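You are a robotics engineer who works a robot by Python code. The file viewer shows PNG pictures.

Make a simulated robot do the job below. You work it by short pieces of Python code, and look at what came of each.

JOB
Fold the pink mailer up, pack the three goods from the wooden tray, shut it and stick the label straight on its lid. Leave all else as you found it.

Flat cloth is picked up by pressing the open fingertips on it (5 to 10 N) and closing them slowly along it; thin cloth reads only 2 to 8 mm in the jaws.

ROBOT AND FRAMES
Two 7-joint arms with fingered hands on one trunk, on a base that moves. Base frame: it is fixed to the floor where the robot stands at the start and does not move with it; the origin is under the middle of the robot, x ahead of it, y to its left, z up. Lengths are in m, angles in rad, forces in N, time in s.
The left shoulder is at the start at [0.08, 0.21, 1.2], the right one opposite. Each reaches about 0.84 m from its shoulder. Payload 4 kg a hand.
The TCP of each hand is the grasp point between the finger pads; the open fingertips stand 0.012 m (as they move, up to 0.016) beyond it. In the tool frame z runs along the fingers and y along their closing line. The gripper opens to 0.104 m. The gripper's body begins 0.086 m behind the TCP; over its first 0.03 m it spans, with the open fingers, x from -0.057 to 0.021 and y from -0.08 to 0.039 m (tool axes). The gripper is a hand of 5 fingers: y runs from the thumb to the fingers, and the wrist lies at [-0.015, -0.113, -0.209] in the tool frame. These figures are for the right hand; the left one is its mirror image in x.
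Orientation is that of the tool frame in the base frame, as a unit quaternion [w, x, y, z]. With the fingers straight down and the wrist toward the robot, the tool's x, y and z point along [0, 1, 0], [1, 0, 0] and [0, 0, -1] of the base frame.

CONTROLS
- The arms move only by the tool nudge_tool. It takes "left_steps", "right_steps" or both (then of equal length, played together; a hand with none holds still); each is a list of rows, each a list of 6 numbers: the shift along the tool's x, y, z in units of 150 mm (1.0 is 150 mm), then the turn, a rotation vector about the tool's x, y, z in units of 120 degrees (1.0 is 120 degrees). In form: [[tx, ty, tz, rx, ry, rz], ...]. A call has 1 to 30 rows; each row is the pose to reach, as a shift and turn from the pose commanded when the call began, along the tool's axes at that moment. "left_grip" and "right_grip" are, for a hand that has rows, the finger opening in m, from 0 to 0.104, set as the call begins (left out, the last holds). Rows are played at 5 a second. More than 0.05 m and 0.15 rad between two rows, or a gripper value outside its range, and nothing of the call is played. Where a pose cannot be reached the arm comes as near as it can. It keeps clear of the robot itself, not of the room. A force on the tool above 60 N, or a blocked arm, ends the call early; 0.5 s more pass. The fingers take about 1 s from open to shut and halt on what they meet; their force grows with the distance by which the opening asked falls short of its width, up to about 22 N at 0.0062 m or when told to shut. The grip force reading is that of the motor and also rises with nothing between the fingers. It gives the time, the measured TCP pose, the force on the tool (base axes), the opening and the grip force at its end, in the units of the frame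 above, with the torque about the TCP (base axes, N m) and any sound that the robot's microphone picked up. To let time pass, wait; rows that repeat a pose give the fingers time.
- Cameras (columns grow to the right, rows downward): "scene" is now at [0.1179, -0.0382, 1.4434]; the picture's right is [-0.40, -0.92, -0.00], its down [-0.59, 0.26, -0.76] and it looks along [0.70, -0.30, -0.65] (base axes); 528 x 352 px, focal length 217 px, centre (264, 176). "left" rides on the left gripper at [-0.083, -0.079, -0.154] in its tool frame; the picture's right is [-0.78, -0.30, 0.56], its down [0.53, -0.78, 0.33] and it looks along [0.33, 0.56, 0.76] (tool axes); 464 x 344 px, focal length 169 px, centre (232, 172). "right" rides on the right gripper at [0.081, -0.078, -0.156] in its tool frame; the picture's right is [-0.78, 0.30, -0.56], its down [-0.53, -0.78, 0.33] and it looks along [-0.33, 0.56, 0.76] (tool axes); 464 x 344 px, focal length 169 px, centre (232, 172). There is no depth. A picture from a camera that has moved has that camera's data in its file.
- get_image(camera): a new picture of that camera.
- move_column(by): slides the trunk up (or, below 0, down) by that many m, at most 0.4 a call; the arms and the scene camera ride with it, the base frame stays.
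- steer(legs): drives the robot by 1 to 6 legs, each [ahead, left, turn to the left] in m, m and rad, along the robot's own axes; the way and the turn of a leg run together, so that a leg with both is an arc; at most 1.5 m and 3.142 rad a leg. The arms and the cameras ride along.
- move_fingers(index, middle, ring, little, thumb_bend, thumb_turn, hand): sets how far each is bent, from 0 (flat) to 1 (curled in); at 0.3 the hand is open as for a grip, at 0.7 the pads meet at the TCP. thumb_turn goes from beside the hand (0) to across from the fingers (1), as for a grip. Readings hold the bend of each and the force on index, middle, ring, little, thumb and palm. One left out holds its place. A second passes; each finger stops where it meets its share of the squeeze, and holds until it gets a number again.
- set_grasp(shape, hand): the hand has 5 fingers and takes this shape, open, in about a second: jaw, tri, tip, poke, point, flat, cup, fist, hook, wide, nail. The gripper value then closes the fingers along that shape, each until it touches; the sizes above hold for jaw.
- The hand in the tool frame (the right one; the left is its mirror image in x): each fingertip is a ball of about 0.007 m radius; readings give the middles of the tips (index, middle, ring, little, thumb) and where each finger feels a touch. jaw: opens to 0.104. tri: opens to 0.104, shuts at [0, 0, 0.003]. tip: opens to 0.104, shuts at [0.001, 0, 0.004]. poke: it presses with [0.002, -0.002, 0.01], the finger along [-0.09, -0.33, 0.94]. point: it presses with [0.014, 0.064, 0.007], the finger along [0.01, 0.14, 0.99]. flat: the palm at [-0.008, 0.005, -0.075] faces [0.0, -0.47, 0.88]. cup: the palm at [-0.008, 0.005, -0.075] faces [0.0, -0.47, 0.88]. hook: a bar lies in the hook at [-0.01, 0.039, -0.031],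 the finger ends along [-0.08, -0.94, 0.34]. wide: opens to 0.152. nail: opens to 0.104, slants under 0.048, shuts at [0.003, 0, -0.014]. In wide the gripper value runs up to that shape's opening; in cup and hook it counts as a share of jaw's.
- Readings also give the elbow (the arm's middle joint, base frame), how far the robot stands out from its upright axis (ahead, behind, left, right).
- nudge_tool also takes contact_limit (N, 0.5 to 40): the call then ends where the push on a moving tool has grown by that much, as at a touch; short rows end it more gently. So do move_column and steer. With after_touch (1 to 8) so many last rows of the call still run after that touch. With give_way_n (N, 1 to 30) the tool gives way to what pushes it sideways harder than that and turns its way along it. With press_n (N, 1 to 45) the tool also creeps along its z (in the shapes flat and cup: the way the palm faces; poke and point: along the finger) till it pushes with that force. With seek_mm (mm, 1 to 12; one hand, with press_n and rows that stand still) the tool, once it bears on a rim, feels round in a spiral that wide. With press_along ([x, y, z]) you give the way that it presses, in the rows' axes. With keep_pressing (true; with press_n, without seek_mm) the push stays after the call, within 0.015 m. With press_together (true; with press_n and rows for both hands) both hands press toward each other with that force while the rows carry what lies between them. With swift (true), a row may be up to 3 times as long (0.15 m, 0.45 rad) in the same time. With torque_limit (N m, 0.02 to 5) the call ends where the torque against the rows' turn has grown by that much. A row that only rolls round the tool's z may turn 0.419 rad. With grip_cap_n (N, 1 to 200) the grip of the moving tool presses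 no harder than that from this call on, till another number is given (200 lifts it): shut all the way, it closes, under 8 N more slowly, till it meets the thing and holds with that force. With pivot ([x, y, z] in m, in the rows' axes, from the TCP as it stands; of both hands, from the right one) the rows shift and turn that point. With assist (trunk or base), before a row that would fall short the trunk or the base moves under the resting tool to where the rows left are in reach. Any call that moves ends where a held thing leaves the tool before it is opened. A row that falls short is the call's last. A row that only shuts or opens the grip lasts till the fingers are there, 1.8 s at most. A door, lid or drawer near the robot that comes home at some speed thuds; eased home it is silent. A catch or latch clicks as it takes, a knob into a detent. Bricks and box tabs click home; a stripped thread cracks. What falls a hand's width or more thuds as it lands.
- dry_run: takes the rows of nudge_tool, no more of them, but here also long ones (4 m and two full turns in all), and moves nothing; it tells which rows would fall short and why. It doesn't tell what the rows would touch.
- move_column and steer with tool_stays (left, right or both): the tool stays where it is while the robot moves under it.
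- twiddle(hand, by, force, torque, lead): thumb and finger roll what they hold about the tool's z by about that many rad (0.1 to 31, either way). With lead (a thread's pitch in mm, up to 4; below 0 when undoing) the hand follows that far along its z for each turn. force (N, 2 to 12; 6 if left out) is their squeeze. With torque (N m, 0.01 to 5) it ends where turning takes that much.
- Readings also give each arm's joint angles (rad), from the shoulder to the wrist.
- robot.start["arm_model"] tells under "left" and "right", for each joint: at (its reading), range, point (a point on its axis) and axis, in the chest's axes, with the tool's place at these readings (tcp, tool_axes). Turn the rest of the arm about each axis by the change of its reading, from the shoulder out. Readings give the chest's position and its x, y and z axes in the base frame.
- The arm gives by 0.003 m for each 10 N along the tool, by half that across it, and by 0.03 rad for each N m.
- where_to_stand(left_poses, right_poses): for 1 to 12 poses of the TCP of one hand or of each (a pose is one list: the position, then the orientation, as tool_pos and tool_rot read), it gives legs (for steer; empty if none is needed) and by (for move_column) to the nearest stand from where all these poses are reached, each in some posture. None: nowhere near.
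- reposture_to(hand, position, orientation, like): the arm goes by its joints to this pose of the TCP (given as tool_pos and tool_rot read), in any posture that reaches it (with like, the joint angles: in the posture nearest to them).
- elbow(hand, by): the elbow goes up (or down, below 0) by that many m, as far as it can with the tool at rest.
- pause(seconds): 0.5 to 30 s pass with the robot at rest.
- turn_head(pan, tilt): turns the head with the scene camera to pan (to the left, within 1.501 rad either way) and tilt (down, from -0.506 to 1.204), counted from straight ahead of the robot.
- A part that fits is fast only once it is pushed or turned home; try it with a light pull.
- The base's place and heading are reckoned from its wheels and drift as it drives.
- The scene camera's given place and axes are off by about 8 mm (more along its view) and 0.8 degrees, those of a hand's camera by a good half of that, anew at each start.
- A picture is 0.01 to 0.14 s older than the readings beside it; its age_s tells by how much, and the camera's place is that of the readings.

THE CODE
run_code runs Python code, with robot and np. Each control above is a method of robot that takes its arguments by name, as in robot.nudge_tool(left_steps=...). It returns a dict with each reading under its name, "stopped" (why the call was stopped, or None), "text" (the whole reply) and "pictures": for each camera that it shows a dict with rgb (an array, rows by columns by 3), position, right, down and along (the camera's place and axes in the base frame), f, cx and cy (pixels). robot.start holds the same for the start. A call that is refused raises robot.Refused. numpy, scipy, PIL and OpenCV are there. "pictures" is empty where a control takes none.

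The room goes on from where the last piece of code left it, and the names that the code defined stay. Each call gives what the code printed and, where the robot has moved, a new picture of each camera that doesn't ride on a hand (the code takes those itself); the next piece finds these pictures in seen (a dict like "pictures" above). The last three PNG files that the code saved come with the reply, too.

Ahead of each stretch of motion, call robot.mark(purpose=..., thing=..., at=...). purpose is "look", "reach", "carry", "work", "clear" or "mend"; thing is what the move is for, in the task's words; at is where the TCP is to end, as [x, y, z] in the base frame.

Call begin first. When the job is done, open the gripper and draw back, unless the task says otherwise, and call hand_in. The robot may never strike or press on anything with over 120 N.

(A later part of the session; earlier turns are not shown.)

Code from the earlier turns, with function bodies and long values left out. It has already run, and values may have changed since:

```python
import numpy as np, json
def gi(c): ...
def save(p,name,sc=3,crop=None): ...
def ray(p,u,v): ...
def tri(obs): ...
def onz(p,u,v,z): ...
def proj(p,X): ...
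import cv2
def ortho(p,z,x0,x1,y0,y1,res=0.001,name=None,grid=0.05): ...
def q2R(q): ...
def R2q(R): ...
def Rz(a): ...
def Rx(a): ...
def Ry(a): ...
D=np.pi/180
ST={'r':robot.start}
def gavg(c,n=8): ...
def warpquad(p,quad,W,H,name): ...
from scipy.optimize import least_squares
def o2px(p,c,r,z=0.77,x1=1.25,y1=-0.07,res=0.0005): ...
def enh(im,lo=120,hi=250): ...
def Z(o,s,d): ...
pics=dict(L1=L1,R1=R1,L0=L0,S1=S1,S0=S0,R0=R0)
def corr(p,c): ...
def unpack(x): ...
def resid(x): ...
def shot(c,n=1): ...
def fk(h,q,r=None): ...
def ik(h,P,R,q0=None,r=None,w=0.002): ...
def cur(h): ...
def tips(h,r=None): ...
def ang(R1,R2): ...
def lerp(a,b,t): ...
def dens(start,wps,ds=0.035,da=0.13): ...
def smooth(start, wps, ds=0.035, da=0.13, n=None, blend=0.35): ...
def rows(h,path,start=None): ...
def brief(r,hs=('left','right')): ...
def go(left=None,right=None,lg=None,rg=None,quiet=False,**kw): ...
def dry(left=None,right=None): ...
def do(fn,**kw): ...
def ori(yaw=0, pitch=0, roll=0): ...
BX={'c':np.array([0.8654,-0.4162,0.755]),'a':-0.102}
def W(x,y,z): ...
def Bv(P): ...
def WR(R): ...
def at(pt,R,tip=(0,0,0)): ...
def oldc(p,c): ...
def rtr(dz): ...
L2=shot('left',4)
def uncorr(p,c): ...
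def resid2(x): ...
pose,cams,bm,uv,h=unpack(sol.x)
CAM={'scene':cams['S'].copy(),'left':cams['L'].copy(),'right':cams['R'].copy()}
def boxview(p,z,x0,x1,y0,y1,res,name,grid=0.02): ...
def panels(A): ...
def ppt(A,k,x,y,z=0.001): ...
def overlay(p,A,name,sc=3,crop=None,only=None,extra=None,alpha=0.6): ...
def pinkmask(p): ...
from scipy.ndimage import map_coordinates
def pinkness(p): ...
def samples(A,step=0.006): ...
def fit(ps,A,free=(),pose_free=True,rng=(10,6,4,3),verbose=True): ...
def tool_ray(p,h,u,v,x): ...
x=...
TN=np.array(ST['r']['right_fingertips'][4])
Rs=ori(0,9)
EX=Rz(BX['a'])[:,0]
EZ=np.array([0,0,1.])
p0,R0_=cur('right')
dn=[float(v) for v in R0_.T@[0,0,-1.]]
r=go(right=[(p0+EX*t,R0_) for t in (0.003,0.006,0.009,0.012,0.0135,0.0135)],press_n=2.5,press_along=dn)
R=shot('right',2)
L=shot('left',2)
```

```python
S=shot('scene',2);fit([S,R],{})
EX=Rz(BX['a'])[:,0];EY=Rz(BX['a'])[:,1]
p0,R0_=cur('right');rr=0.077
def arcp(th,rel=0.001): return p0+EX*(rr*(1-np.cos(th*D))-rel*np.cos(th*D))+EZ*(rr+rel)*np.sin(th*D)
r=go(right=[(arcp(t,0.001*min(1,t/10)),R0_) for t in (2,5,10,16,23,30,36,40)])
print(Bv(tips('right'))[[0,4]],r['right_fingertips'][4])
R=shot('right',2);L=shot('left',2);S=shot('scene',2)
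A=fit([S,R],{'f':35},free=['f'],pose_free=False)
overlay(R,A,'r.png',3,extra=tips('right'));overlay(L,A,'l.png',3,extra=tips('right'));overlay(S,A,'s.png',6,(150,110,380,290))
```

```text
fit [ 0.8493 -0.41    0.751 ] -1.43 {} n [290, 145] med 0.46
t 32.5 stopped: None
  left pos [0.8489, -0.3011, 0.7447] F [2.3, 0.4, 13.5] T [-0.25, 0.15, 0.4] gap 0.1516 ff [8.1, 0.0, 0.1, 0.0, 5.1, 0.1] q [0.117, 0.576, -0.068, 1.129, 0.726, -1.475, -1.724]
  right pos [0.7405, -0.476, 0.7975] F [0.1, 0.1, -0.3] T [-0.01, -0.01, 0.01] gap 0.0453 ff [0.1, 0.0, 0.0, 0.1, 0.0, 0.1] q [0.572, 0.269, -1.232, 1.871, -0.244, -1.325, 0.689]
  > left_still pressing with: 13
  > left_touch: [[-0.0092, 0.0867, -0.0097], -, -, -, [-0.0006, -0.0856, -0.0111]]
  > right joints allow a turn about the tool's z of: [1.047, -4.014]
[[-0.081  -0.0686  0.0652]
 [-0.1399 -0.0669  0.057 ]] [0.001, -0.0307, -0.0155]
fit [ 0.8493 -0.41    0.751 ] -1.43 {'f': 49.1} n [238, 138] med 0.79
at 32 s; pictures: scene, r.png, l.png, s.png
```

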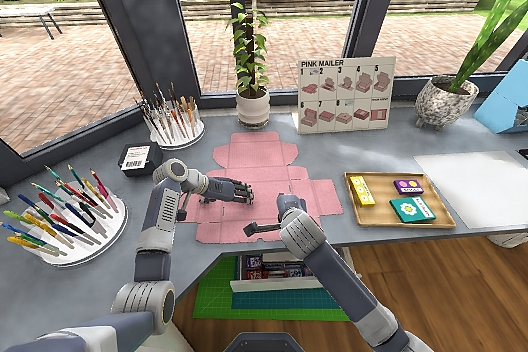

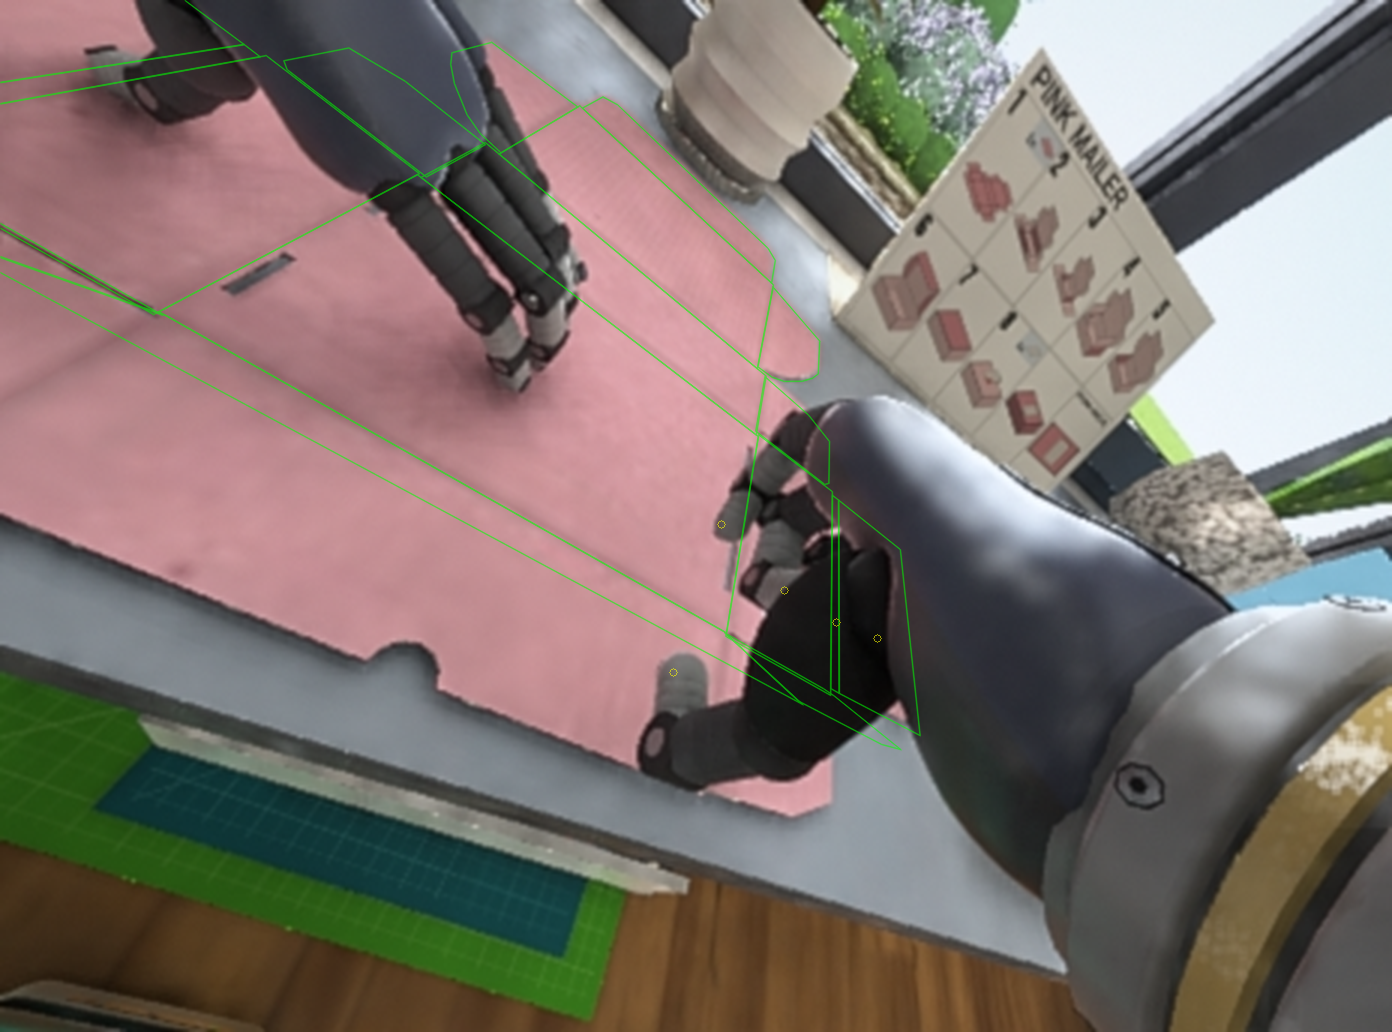

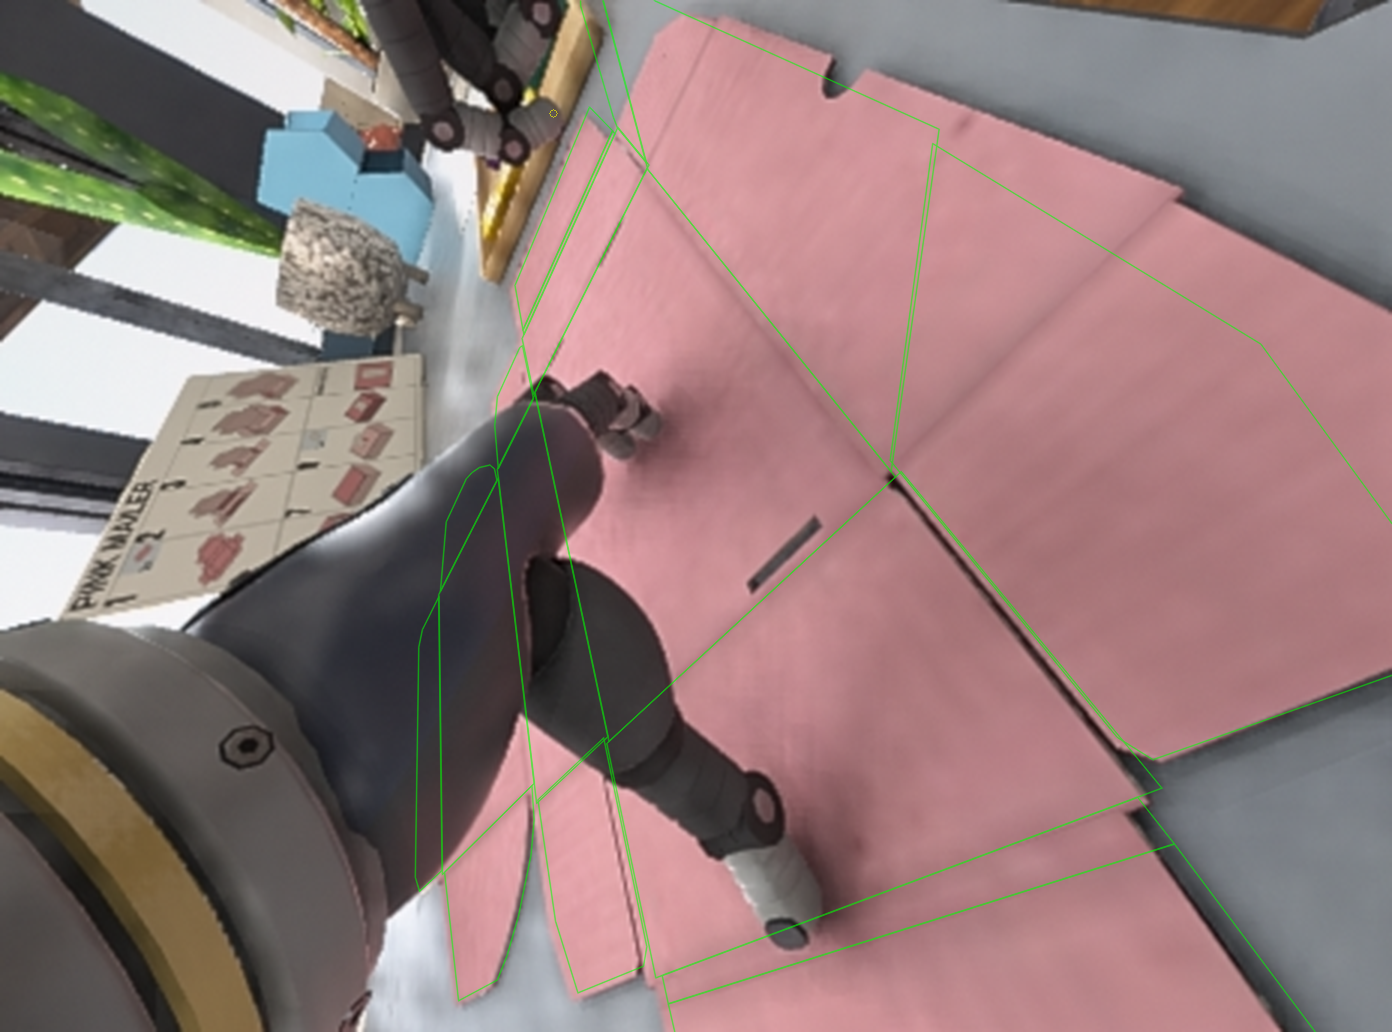

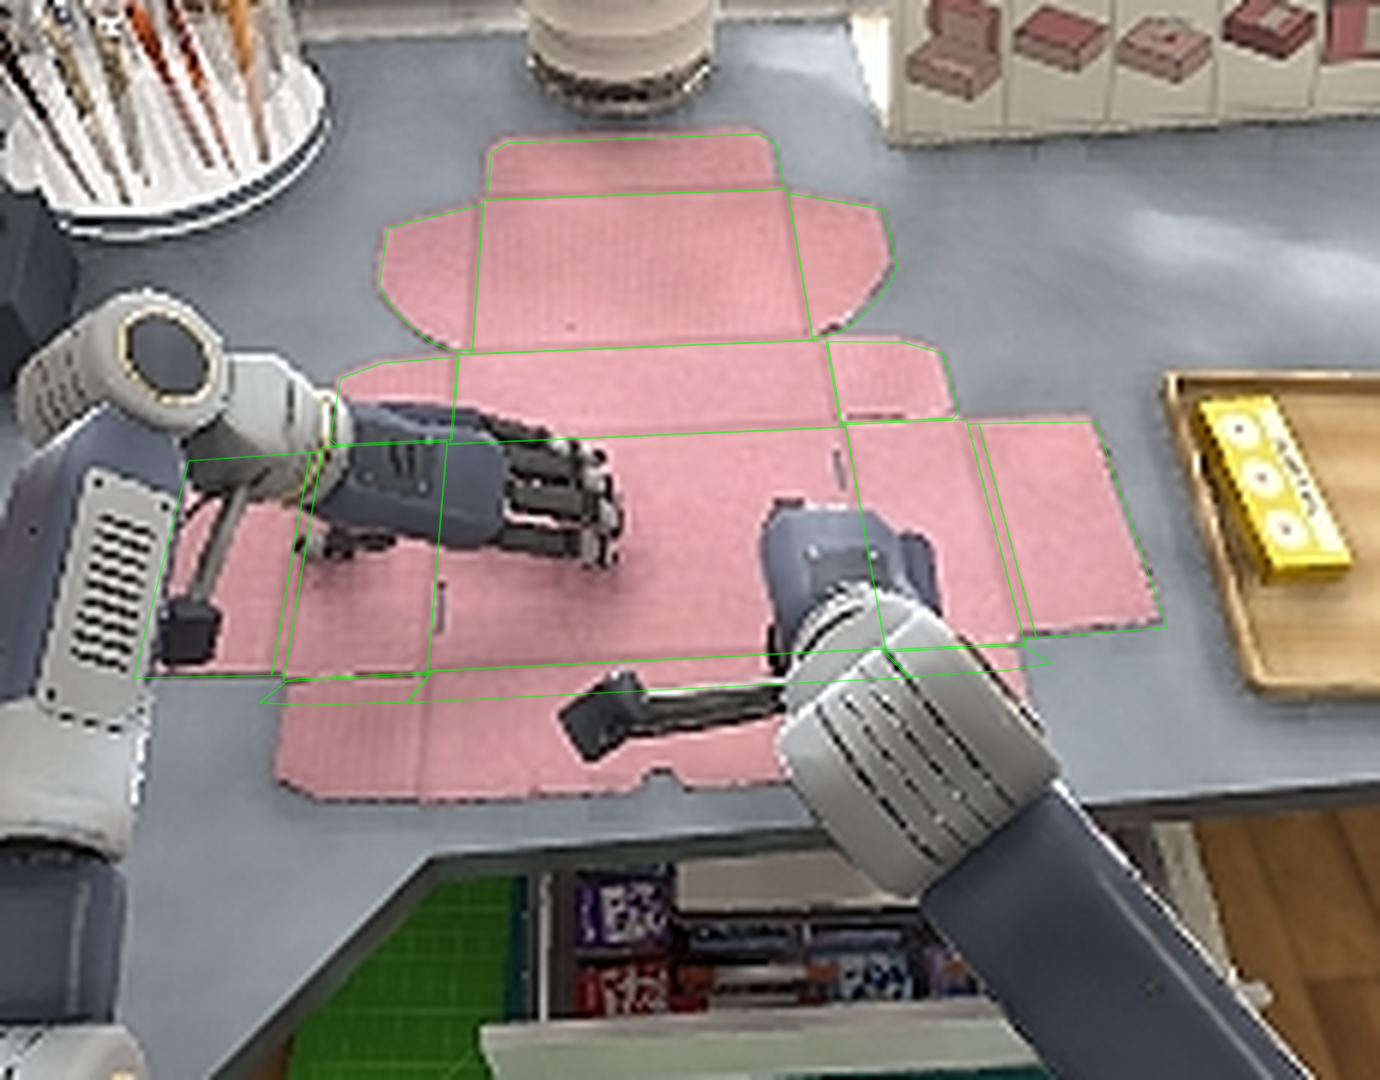

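```python
A=fit([S,R],{'f':0},free=['f'])
A=fit([S,R,L],{'f':0},free=['f']);A=fit([S,R],{})
IN=np.array([0.0007,0.029,-0.0145])
robot.mark(purpose='mend',thing='pink mailer',at=[float(v) for v in at((0.088,-0.24,0.008),ori(0,-7),IN)[0]])
Rp=smooth(cur('right'),[at((0.06,-0.225,0.05),ori(0,-5),IN),at((0.089,-0.24,0.0115),ori(0,-7),IN)],ds=0.03,da=0.1)
Rp=Rp[:-1]+dens(Rp[-2],[Rp[-1]],ds=0.012)
p0,R0_=cur('left')
Lp=[(p0+[0,0,0.002],R0_)]
dry(right=Rp)
r=go(right=Rp,left=Lp)
print(Bv(tips('right'))[[0,4]]);print(Bv(tips('left')))
R=shot('right',2);S=shot('scene',2);A=fit([S,R],{});overlay(R,{},'r.png',3,extra=tips('right'))
```

```text
fit [ 0.8507 -0.41    0.751 ] -1.08 {'f': -5.4} n [277, 182] med 0.54
fit [ 0.8503 -0.4085  0.751 ] -1.26 {'f': -2.0} n [279, 181, 183] med 0.65
fit [ 0.8492 -0.4102  0.751 ] -1.01 {} n [276, 183] med 0.57
DRY every row is in reach
right fingertips at the last pose, as now bent (base frame): [[0.932, -0.652, 0.764], [0.904, -0.662, 0.8], [0.9, -0.678, 0.809], [0.9, -0.688, 0.815], [0.872, -0.651, 0.772]]
t 35.6 stopped: None
  left pos [0.8493, -0.3012, 0.7447] F [1.1, 1.4, 9.6] T [-0.26, 0.13, 0.1] gap 0.1515 ff [6.3, 0.0, 0.0, 0.1, 3.4, 0.1] q [0.119, 0.576, -0.07, 1.136, 0.728, -1.485, -1.726]
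  right pos [0.9016, -0.6547, 0.7534] F [0.4, -1.5, 0.5] T [-0.01, 0.0, 0.02] gap 0.0453 ff [0.1, 0.0, 0.0, 0.1, 0.0, 0.0] q [0.475, 0.869, -0.899, 0.993, 0.534, -1.098, 0.209]
  > left_touch: [[-0.0087, 0.0856, -0.0097], -, -, -, [-0.0027, -0.0847, -0.0117]]
  > left joints allow a turn about the tool's z of: [1.92, -4.538]
  > right joints allow a turn about the tool's z of: [1.396, -1.047]
[[ 0.0869 -0.243   0.0132]
 [ 0.028  -0.2423  0.0215]]
[[-0.0181  0.0279  0.0067]
 [-0.0028  0.0262  0.0109]
 [ 0.0128  0.0241  0.0194]
 [ 0.0238  0.0314  0.0445]
 [ 0.0003  0.1939  0.008 ]]
fit [ 0.8516 -0.4101  0.751 ] -0.64 {} n [299, 83] med 0.46
at 36 s; pictures: scene, r.png
```

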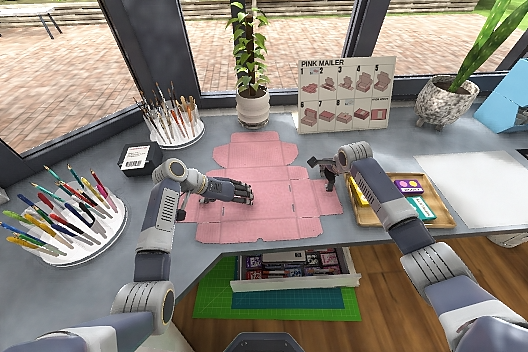

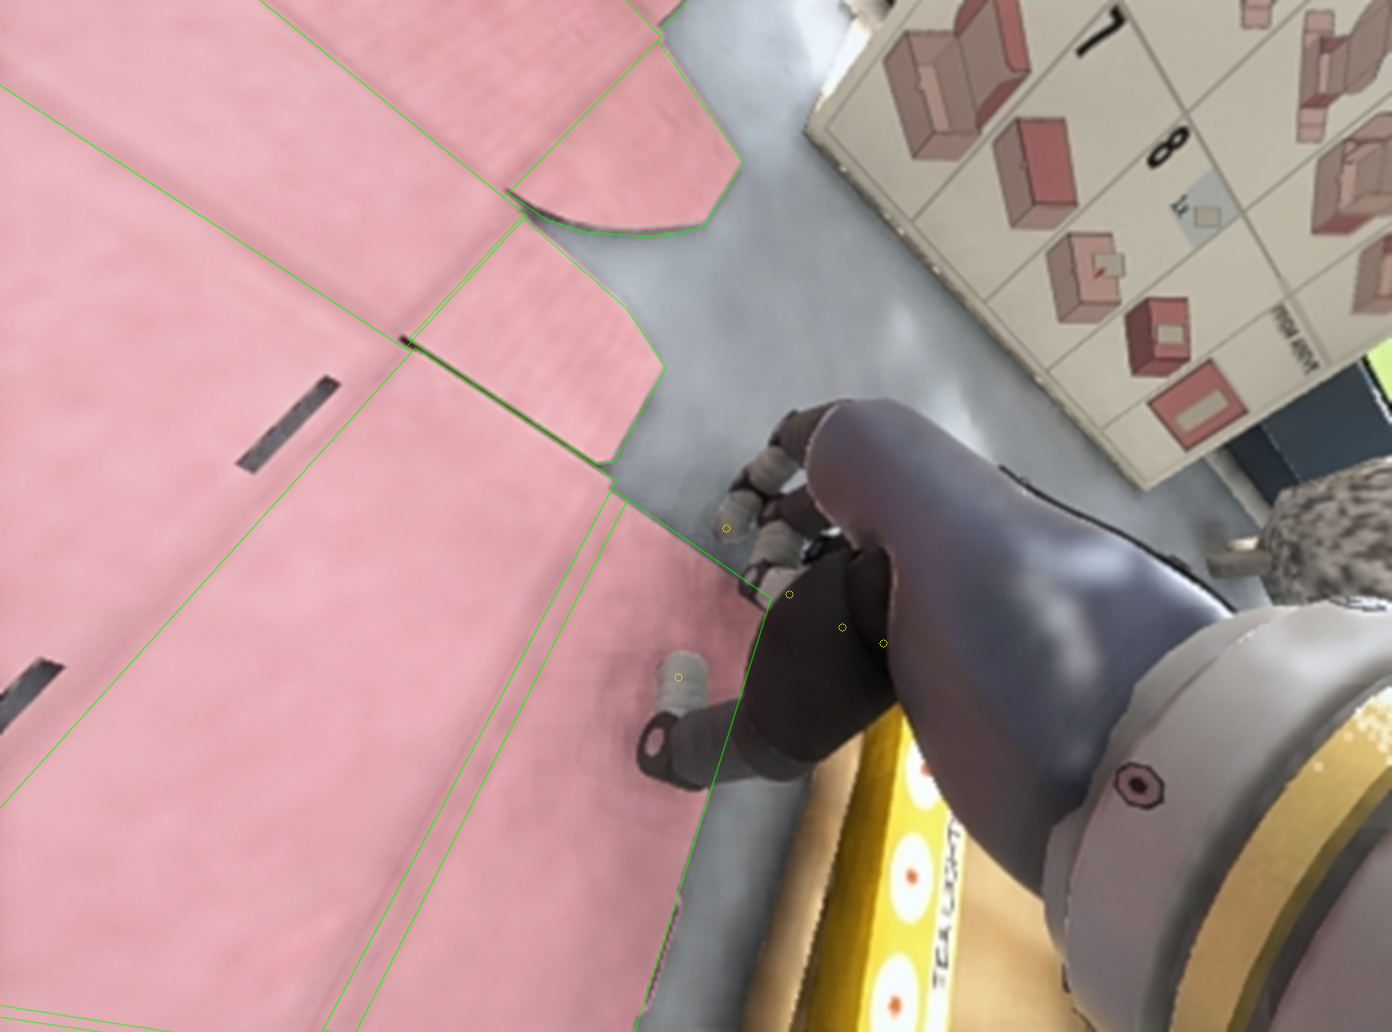

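```python
Rcard=shot('right',8)
EX=Rz(BX['a'])[:,0];EY=Rz(BX['a'])[:,1]
pl,Rl=cur('left');pr,Rr=cur('right')
robot.mark(purpose='carry',thing='pink mailer',at=[float(v) for v in pr+[-0.16,0,-0.005]])
c0=BX['c'].copy()
Lp=[(pl+[0,0,0.002],Rl)]*5;Rp=[(pr+[0,0,-0.003],Rr)]*4+[(pr+[0,0,-0.003]-EX*0.006,Rr)]
for t in (0.004,0.012,0.024,0.038,0.05,0.056):
    Lp.append((pl+[0,0,0.002]-EX*t,Rl));Rp.append((pr+[0,0,-0.003]-EX*(0.009+t*1.13),Rr))
r=go(left=Lp,right=Rp,press_n=3)
BX['c']=c0-EX*0.056;BX['a']-=0.015
R=shot('right',2);S=shot('scene',2);L=shot('left',2);A=fit([S,R],{},rng=(12,10,6,4,3))
print(Bv(tips('right'))[[0,4]]);print(Bv(tips('left')))
overlay(R,{},'r.png',2.5,extra=tips('right'));overlay(S,{},'s.png',6,(150,110,380,290))
```

```text
t 38.3 stopped: None
  left pos [0.7933, -0.3002, 0.7447] F [4.0, 0.6, 10.3] T [-0.16, 0.12, -0.07] gap 0.1514 ff [6.1, 0.0, 0.0, 0.0, 4.5, 0.1] q [0.133, 0.396, -0.077, 1.386, 0.716, -1.545, -1.688]
  right pos [0.827, -0.6541, 0.7473] F [-0.1, -0.5, 2.1] T [0.02, -0.09, -0.04] gap 0.0454 ff [2.0, 0.1, 0.1, 0.0, 0.0, 0.0] q [0.681, 0.646, -0.951, 1.349, 0.41, -1.218, 0.209]
  > left_touch: [[-0.0072, 0.0874, -0.0103], -, -, -, [0.0006, -0.0832, -0.0103]]
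  > right_touch: [[0.0018, 0.0262, -0.008], -, -, -, -]
  > left joints allow a turn about the tool's z of: [2.443, -4.538]
  > right joints allow a turn about the tool's z of: [2.094, -1.571]
fit [ 0.8077 -0.4097  0.751 ] -5.75 {} n [286, 91] med 0.42
[[ 0.0752 -0.2378  0.0067]
 [ 0.0151 -0.2423  0.0153]]
[[-0.0354  0.0238  0.0084]
 [-0.0191  0.0247  0.0111]
 [-0.0042  0.024   0.0193]
 [ 0.0062  0.0321  0.0445]
 [-0.0281  0.1922  0.0093]]
at 38 s; pictures: scene, r.png, s.png
```

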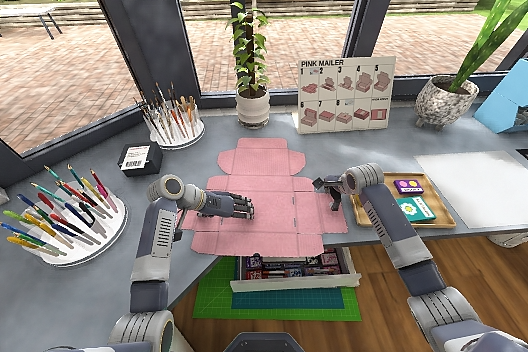

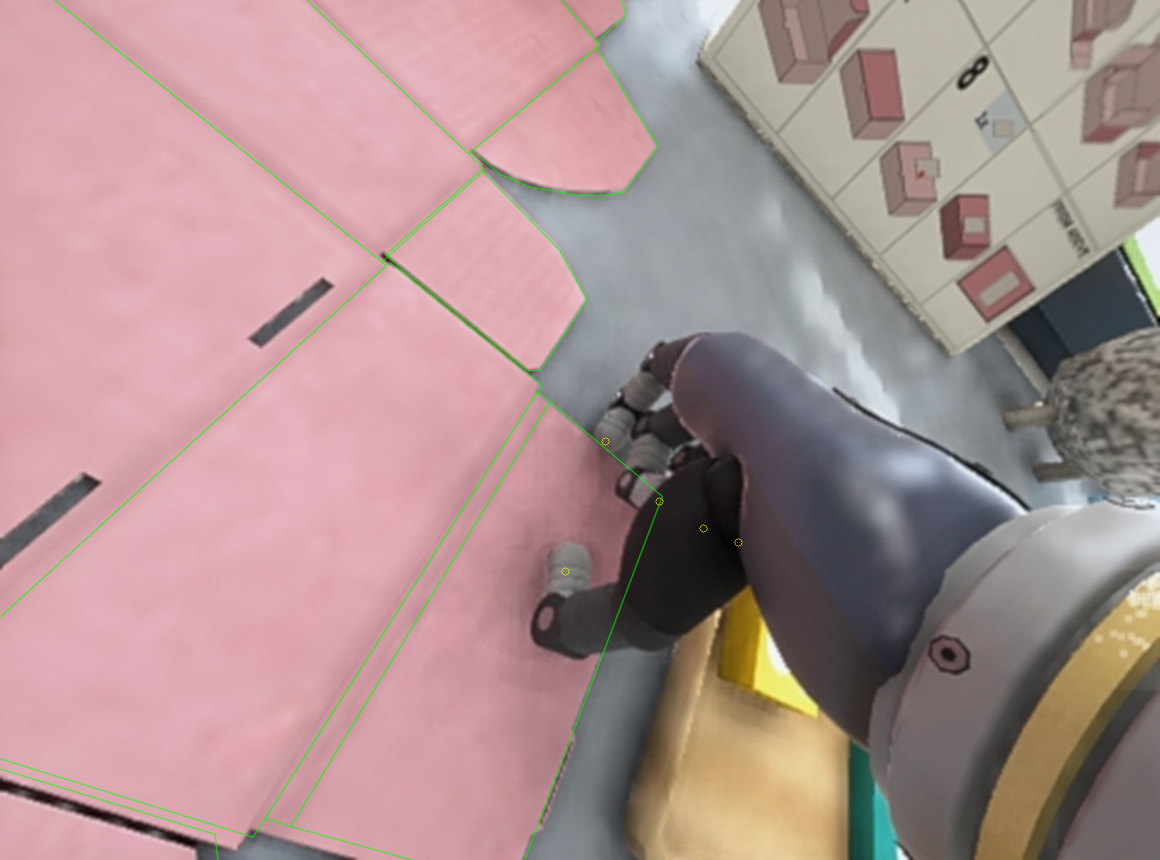

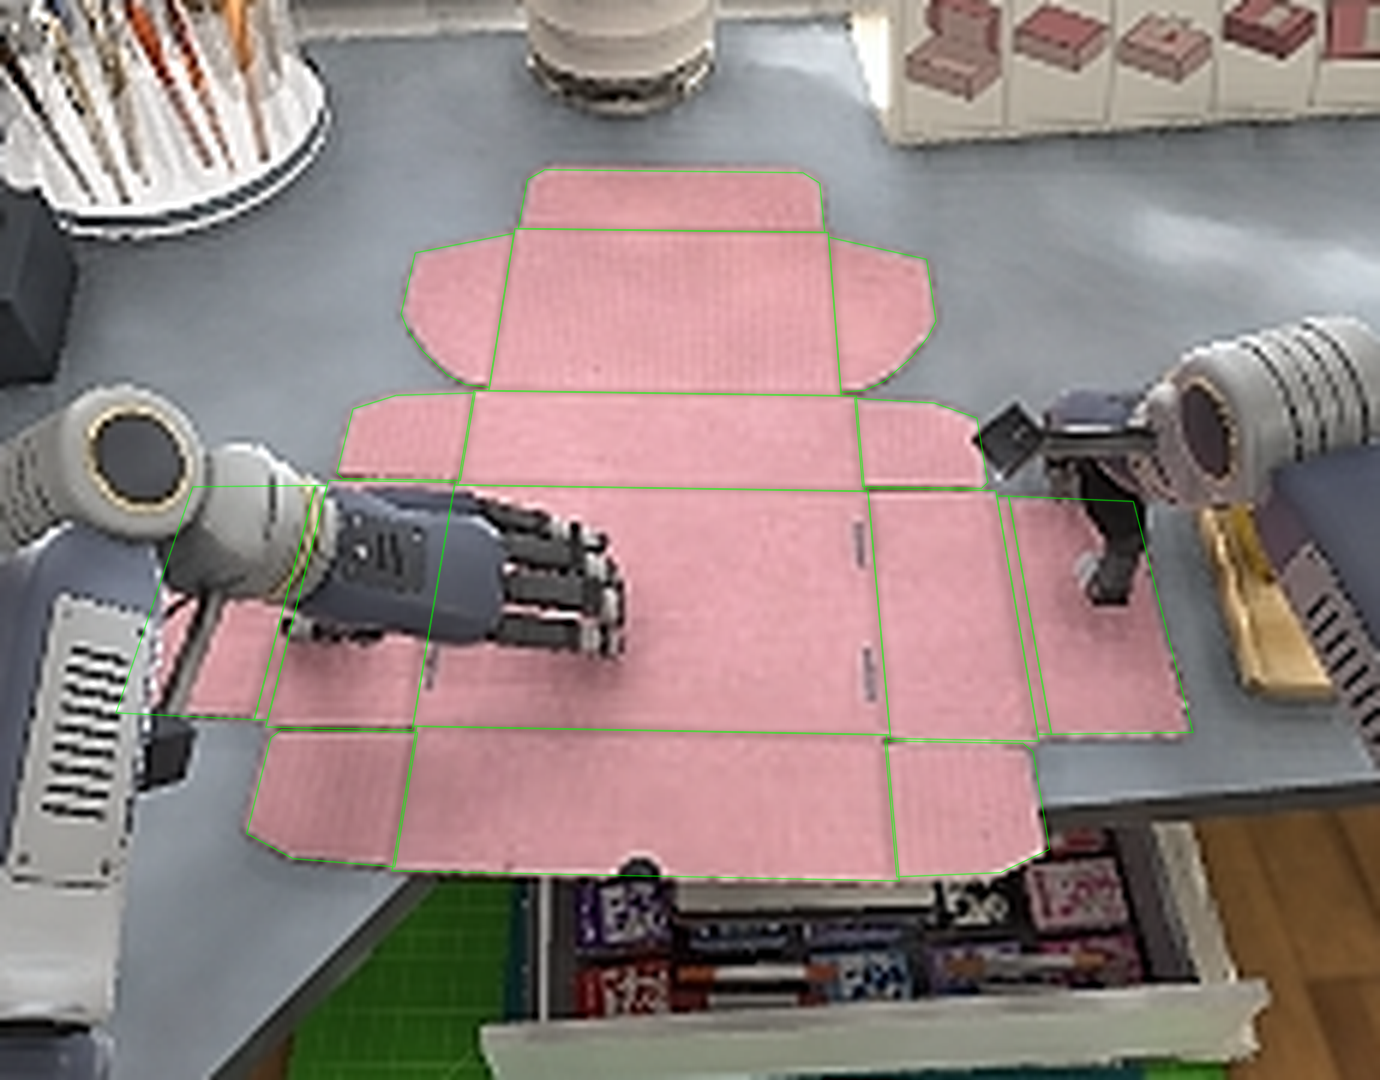

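```python
EX=Rz(BX['a'])[:,0];EY=Rz(BX['a'])[:,1]
pl,Rl=cur('left');pr,Rr=cur('right');c0=BX['c'].copy()
ts=(0.15,0.45,0.8,1.0)
Lp=[(pl+[0,0,0.0015]-EX*0.028*t,Rl) for t in ts];Rp=[(pr-EX*0.016*t,Rr) for t in ts]
Lp+=[Lp[-1]]*3;Rp+=[(pr-EX*0.017+EZ*z,Rr) for z in (0.003,0.008,0.014)]
r=go(left=Lp,right=Rp)
BX['c']=c0-EX*0.015
R=shot('right',2);S=shot('scene',2);L=shot('left',2);A=fit([S,R],{})
print(Bv(tips('right'))[[0,4]]);print(Bv(tips('left')))
overlay(R,{},'r.png',3,extra=tips('right'));overlay(L,{},'l.png',2.5,extra=tips('right'))
```

```text
t 40.2 stopped: None
  left pos [0.765, -0.2978, 0.7452] F [1.9, 0.3, 8.8] T [-0.18, 0.1, 0.13] gap 0.1521 ff [5.3, 0.0, 0.0, 0.0, 3.1, 0.0] q [0.143, 0.307, -0.073, 1.503, 0.712, -1.573, -1.672]
  right pos [0.8093, -0.653, 0.7605] F [0.5, -0.5, -0.1] T [0.02, -0.04, -0.01] gap 0.0454 ff [0.0, 0.0, 0.0, 0.1, 0.0, 0.0] q [0.721, 0.613, -0.953, 1.445, 0.393, -1.283, 0.208]
  > left_touch: [[-0.0089, 0.0861, -0.0103], -, -, -, [-0.0019, -0.085, -0.0099]]
  > left joints allow a turn about the tool's z of: [2.793, -5.061]
  > right joints allow a turn about the tool's z of: [2.269, -1.92]
fit [ 0.7895 -0.4083  0.751 ] -5.59 {} n [295, 88] med 0.44
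[[ 0.0751 -0.2383  0.0198]
 [ 0.0149 -0.2427  0.0286]]
[[-0.0448  0.0257  0.0084]
 [-0.0278  0.0247  0.0121]
 [-0.0137  0.0242  0.0199]
 [-0.0033  0.0323  0.045 ]
 [-0.0398  0.1931  0.0096]]
at 40 s; pictures: scene, r.png, l.png
```

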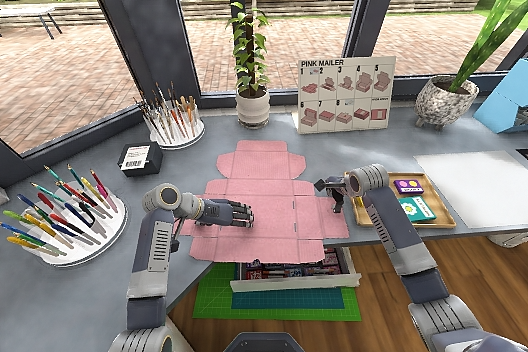

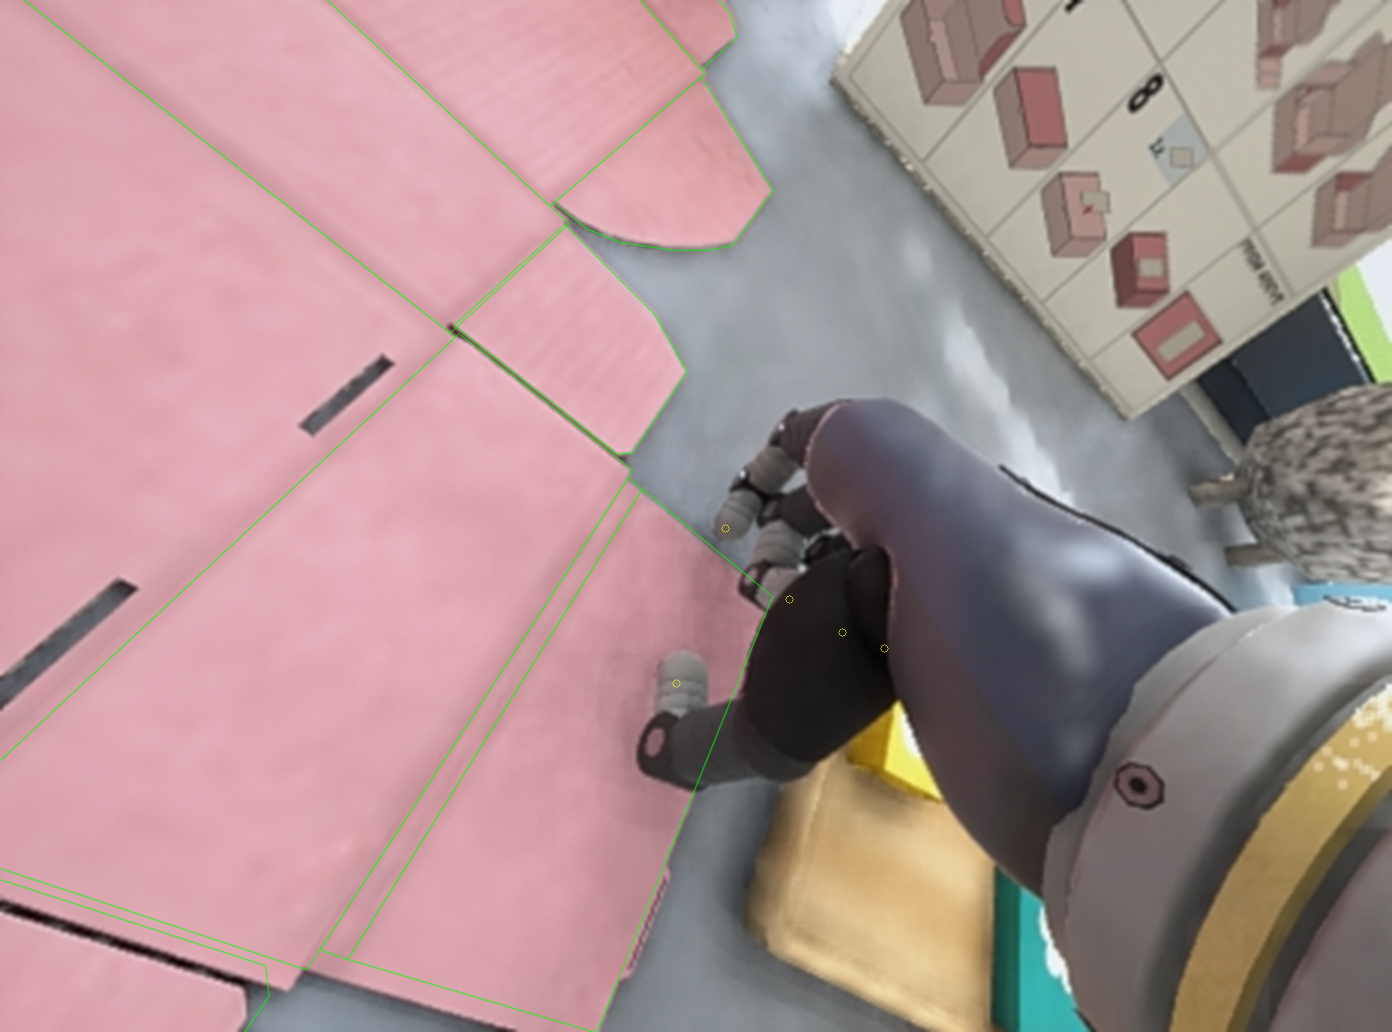

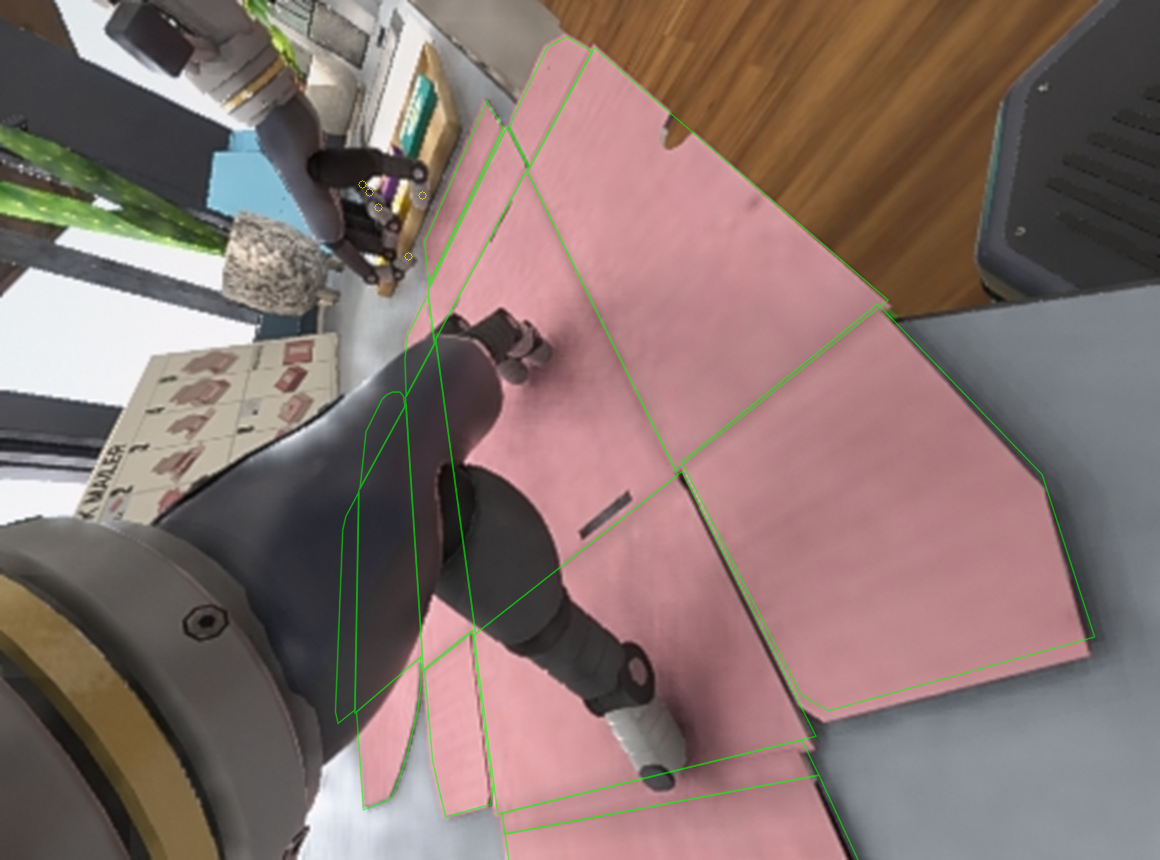

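```python
def rawp(p,c): return uncorr(p,c)
CAM1={'scene':np.array([0.0025,0.0009,0.0046,0.0014,-0.0073,0.022]),'left':np.array([-0.0001,-0.0024,0,-0.0082,0.0094,0.005]),'right':np.array([-0.0026,-0.0026,0.0029,0.002,0.0027,-0.0009])}
DS=[('left',0,pics['L1']),('right',0,pics['R1']),('scene',0,pics['S1']),('left',0,pics['L4']),('right',0,pics['R4']),('scene',0,pics['S4']),('left',0,rawp(L2,CAM1['left'])),
    ('left',1,rawp(L,CAM['left'])),('right',1,rawp(R,CAM['right'])),('scene',1,rawp(S,CAM['scene'])),('right',2,rawp(Rcard,CAM['right']))]
sm=samples({},0.004);U0=np.array([np.r_[s[1],0.002] for s in sm]);T0=np.array([np.r_[s[2],0] for s in sm])
from matplotlib.path import Path
polys=[Path(np.array(v[1])) for v in panels({}).values()]
def inside(P): return np.any([p.contains_points(P[:,:2]) for p in polys],0)
N0=np.c_[-T0[:,1],T0[:,0],T0[:,2]];i1,i2=inside(U0+N0*0.003),inside(U0-N0*0.003);N0[i1]*=-1;k=i1!=i2
k&=~((abs(U0[:,1])<0.014)&(U0[:,0]<-0.15))&~((abs(U0[:,1])>0.279)&(abs(abs(U0[:,0])-0.042)<0.018))
U0,T0,N0=U0[k],T0[k],N0[k]
cn=['scene','left','right']
x=np.r_[np.concatenate([CAM[c] for c in cn]),pose[0],pose[1],pose[3],BX['c'][:2],BX['a'],0.8516,-0.4101,-0.64*D,0.751,1,1,np.zeros(3),np.zeros(3),np.zeros(3)]
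xi=x.copy()
def projd(p,X,k1,fs):
    X=X-p['position'];z=X@p['along'];a=X@p['right']/z;b=X@p['down']/z;s=(1+k1*(a*a+b*b))*(1+fs)
    return np.c_[p['cx']+p['f']*a*s,p['cy']+p['f']*b*s]
def Wp(x,j,U): 
    q=x[18+3*j:21+3*j];return (U*[x[28],x[29],1])@Rz(q[2]).T+[q[0],q[1],x[27]]
for rg in (10,8,5,4,3):
    M=[]
    for c,j,p in DS:
        ci=cn.index(c);pc=corr(p,x[6*ci:6*ci+6]);X=Wp(x,j,U0);u=projd(pc,X,x[33+ci],x[36+ci]);t=projd(pc,Wp(x,j,U0+T0*1e-3),x[33+ci],x[36+ci])-u;t/=np.linalg.norm(t,axis=1)[:,None]
        n=np.c_[-t[:,1],t[:,0]];n*=np.sign(((projd(pc,Wp(x,j,U0+N0*1e-3),x[33+ci],x[36+ci])-u)*n).sum(1))[:,None]
        k_=pinkness(p);Hh,Ww=k_.shape;ok=((X-pc['position'])@pc['along']>0.03)&(u[:,0]>rg)&(u[:,0]<Ww-rg)&(u[:,1]>rg)&(u[:,1]<Hh-rg)
        ss=np.arange(-rg,rg+0.01,0.25);Q=u[:,None]+ss[None,:,None]*n[:,None]-0.5;v=map_coordinates(k_,[Q[...,1],Q[...,0]],order=1,mode='nearest');idx=[];tg=[]
        for i in np.where(ok)[0]:
            cc=np.where((v[i,:-1]>0.055)&(v[i,1:]<=0.055))[0]
            if len(cc): cc=cc[np.argmin(abs(ss[cc]))];idx.append(i);tg.append(u[i]+n[i]*(ss[cc]+0.25*(v[i,cc]-0.055)/(v[i,cc]-v[i,cc+1])))
        M.append((ci,j,p,np.array(idx),np.array(tg),n))
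    def f(x,sep=False):
        r=[((projd(corr(p,x[6*ci:6*ci+6]),Wp(x,j,U0[i]),x[33+ci],x[36+ci])-tg)*n[i]).sum(1)+x[30+ci] for ci,j,p,i,tg,n in M]
        if sep: return r
        return np.concatenate(r+[x[:18]/0.005,[(x[27]-0.751)/0.0002],(x[28:30]-1)/0.005,x[30:33],x[33:39]/0.01])
    s=least_squares(f,x,loss='cauchy',f_scale=max(0.6,rg/5),x_scale='jac');x=s.x
print(x[:18].reshape(3,6),x[18:27].reshape(3,3),x[27:]);print([round(float(np.median(abs(r))),2) for r in f(x,True)])
xcal=x
```

```text
Traceback (most recent call last):
  File "code35", line 7, in <module>
    from matplotlib.path import Path
ModuleNotFoundError: No module named 'matplotlib'
at 40 s; pictures: none, as the robot has not moved
```

```python
polys=[np.float32(v[1]) for v in panels({}).values()]
def inside(P): return np.array([any(cv2.pointPolygonTest(p*1000,(float(q[0]*1000),float(q[1]*1000)),False)>=0 for p in polys) for q in P])
N0=np.c_[-T0[:,1],T0[:,0],T0[:,2]];i1,i2=inside(U0+N0*0.003),inside(U0-N0*0.003);N0[i1]*=-1;k=i1!=i2
k&=~((abs(U0[:,1])<0.014)&(U0[:,0]<-0.15))&~((abs(U0[:,1])>0.279)&(abs(abs(U0[:,0])-0.042)<0.018))
U0,T0,N0=U0[k],T0[k],N0[k]
cn=['scene','left','right']
x=np.r_[np.concatenate([CAM[c] for c in cn]),pose[0],pose[1],pose[3],BX['c'][:2],BX['a'],0.8516,-0.4101,-0.64*D,0.751,1,1,np.zeros(3),np.zeros(3),np.zeros(3)]
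def projd(p,X,k1,fs):
    X=X-p['position'];z=X@p['along'];a=X@p['right']/z;b=X@p['down']/z;s=(1+k1*(a*a+b*b))*(1+fs)
    return np.c_[p['cx']+p['f']*a*s,p['cy']+p['f']*b*s]
def Wp(x,j,U): 
    q=x[18+3*j:21+3*j];return (U*[x[28],x[29],1])@Rz(q[2]).T+[q[0],q[1],x[27]]
def calib(x,sdist):
  for rg in (10,8,5,4,3):
    M=[]
    for c,j,p in DS:
        ci=cn.index(c);pc=corr(p,x[6*ci:6*ci+6]);X=Wp(x,j,U0);u=projd(pc,X,x[33+ci],x[36+ci]);t=projd(pc,Wp(x,j,U0+T0*1e-3),x[33+ci],x[36+ci])-u;t/=np.linalg.norm(t,axis=1)[:,None]
        n=np.c_[-t[:,1],t[:,0]];n*=np.sign(((projd(pc,Wp(x,j,U0+N0*1e-3),x[33+ci],x[36+ci])-u)*n).sum(1))[:,None]
        k_=pinkness(p);Hh,Ww=k_.shape;ok=((X-pc['position'])@pc['along']>0.03)&(u[:,0]>rg)&(u[:,0]<Ww-rg)&(u[:,1]>rg)&(u[:,1]<Hh-rg)
        ss=np.arange(-rg,rg+0.01,0.25);Q=u[:,None]+ss[None,:,None]*n[:,None]-0.5;v=map_coordinates(k_,[Q[...,1],Q[...,0]],order=1,mode='nearest');idx=[];tg=[]
        for i in np.where(ok)[0]:
            cc=np.where((v[i,:-1]>0.055)&(v[i,1:]<=0.055))[0]
            if len(cc): cc=cc[np.argmin(abs(ss[cc]))];idx.append(i);tg.append(u[i]+n[i]*(ss[cc]+0.25*(v[i,cc]-0.055)/(v[i,cc]-v[i,cc+1])))
        M.append((ci,j,p,np.array(idx),np.array(tg),n))
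    def f(x,sep=False):
        r=[((projd(corr(p,x[6*ci:6*ci+6]),Wp(x,j,U0[i]),x[33+ci],x[36+ci])-tg)*n[i]).sum(1)+x[30+ci] for ci,j,p,i,tg,n in M]
        if sep: return r
        return np.concatenate(r+[x[:18]/0.008,[(x[27]-0.751)/0.0003],(x[28:30]-1)/0.01,x[30:33],x[33:39]/sdist])
    s=least_squares(f,x,loss='soft_l1',f_scale=0.4,x_scale='jac');x=s.x
  print(x[:18].reshape(3,6),x[18:27].reshape(3,3),x[27:]);print([round(float(np.median(abs(r))),2) for r in f(x,True)])
  return x
xa=calib(x,1e-5);xb=calib(xa,0.02)
```

```text
[[-0.0044 -0.0056  0.0022  0.0078 -0.0185  0.0198]
 [-0.0081 -0.0029  0.0006 -0.0097 -0.      0.0048]
 [ 0.0038 -0.0001  0.0031  0.006   0.0017  0.0041]] [[ 0.8719 -0.4177 -0.0971]
 [ 0.7891 -0.4077 -0.0989]
 [ 0.852  -0.4089 -0.0135]] [ 0.7522  1.0003  0.9969  0.2081  0.5206  0.385   0.     -0.     -0.
 -0.     -0.     -0.    ]
[0.19, 0.17, 0.15, 0.17, 0.28, 0.2, 0.19, 0.25, 0.23, 0.21, 0.25]
[[-0.0064 -0.005   0.0026  0.0076 -0.0191  0.0287]
 [-0.0079 -0.0031  0.001  -0.0089  0.0004  0.0066]
 [-0.0005 -0.0001  0.0037  0.0056  0.0012  0.0071]] [[ 0.8718 -0.4179 -0.0978]
 [ 0.7894 -0.408  -0.0994]
 [ 0.8523 -0.4091 -0.0144]] [ 0.7511  0.9995  0.997   0.2337  0.6406  0.3856 -0.0009 -0.003  -0.0007
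 -0.0111 -0.0032 -0.0104]
[0.19, 0.15, 0.15, 0.19, 0.25, 0.21, 0.2, 0.21, 0.23, 0.21, 0.25]
at 40 s; pictures: none, as the robot has not moved
```

```python
CAM={c:xa[6*i:6*i+6].copy() for i,c in enumerate(cn)}
BX['c']=np.array([xa[21],xa[22],0.7515]);BX['a']=xa[23]
THL=np.array([0,-0.059,0.002])
Rh=at((0.03,-0.075,0.0125),ori(75,0),IN)
Rp=smooth(cur('right'),[at((0.04,-0.12,0.04),ori(50,0),IN),at((0.03,-0.075,0.03),ori(75,0),IN),Rh],ds=0.025,da=0.11,blend=0.15)
pl,Rl=cur('left')
Lp=smooth((pl,Rl),[(pl+[0,0,0.04],Rl),at((-0.165,0.07,0.05),ori(-45,22,5),THL),at((-0.176,0.027,0.012),ori(-22,35),THL),at((-0.174,0.025,-0.028),ori(-20,35),THL),at((-0.146,0.025,-0.03),ori(-20,35),THL)],ds=0.03,da=0.12,blend=0.12)
print(len(Lp),len(Rp))
for P,R_ in Lp:
    print(Bv(P+R_@THL),Bv(P+R_@np.array([0.011,0.06,0.003])))
Rp=smooth(cur('right'),[at((0.04,-0.12,0.04),ori(50,0),IN),at((0.03,-0.075,0.03),ori(75,0),IN),Rh],n=len(Lp)-2,blend=0.15)
dry(left=Lp,right=Rp)
```

```text
15 13
[-0.0345  0.1658  0.0184] [-0.0235  0.0468  0.0231]
[-0.045   0.1598  0.0317] [-0.0272  0.0419  0.0403]
[-0.0632  0.1486  0.034 ] [-0.0339  0.0338  0.049 ]
[-0.0814  0.1367  0.0362] [-0.0408  0.0264  0.0575]
[-0.0995  0.1241  0.0387] [-0.048   0.0197  0.0658]
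[-0.1173  0.1107  0.0413] [-0.0556  0.0136  0.0738]
[-0.1347  0.0967  0.0441] [-0.0636  0.0082  0.0815]
[-0.1518  0.082   0.0473] [-0.0721  0.0033  0.0889]
[-0.1652  0.068   0.0471] [-0.0785 -0.0001  0.0933]
[-0.1695  0.0567  0.0374] [-0.0787 -0.0004  0.0901]
[-0.1726  0.0452  0.0273] [-0.079  -0.0002  0.0861]
[-0.175   0.0335  0.0172] [-0.0801  0.0002  0.0818]
[-0.1753  0.0265 -0.001 ] [-0.08    0.0009  0.0663]
[-0.1702  0.0252 -0.0252] [-0.0744  0.0017  0.0423]
[-0.146  0.025 -0.03 ] [-0.0501  0.0018  0.0374]
DRY every row is in reach
left fingertips at the last pose, as now bent (base frame): [[0.738, -0.419, 0.81], [0.747, -0.404, 0.809], [0.753, -0.389, 0.813], [0.745, -0.366, 0.825], [0.616, -0.352, 0.717]]
right fingertips at the last pose, as now bent (base frame): [[0.813, -0.483, 0.765], [0.811, -0.517, 0.798], [0.824, -0.527, 0.806], [0.834, -0.531, 0.812], [0.792, -0.54, 0.766]]
at 40 s; pictures: scene
```

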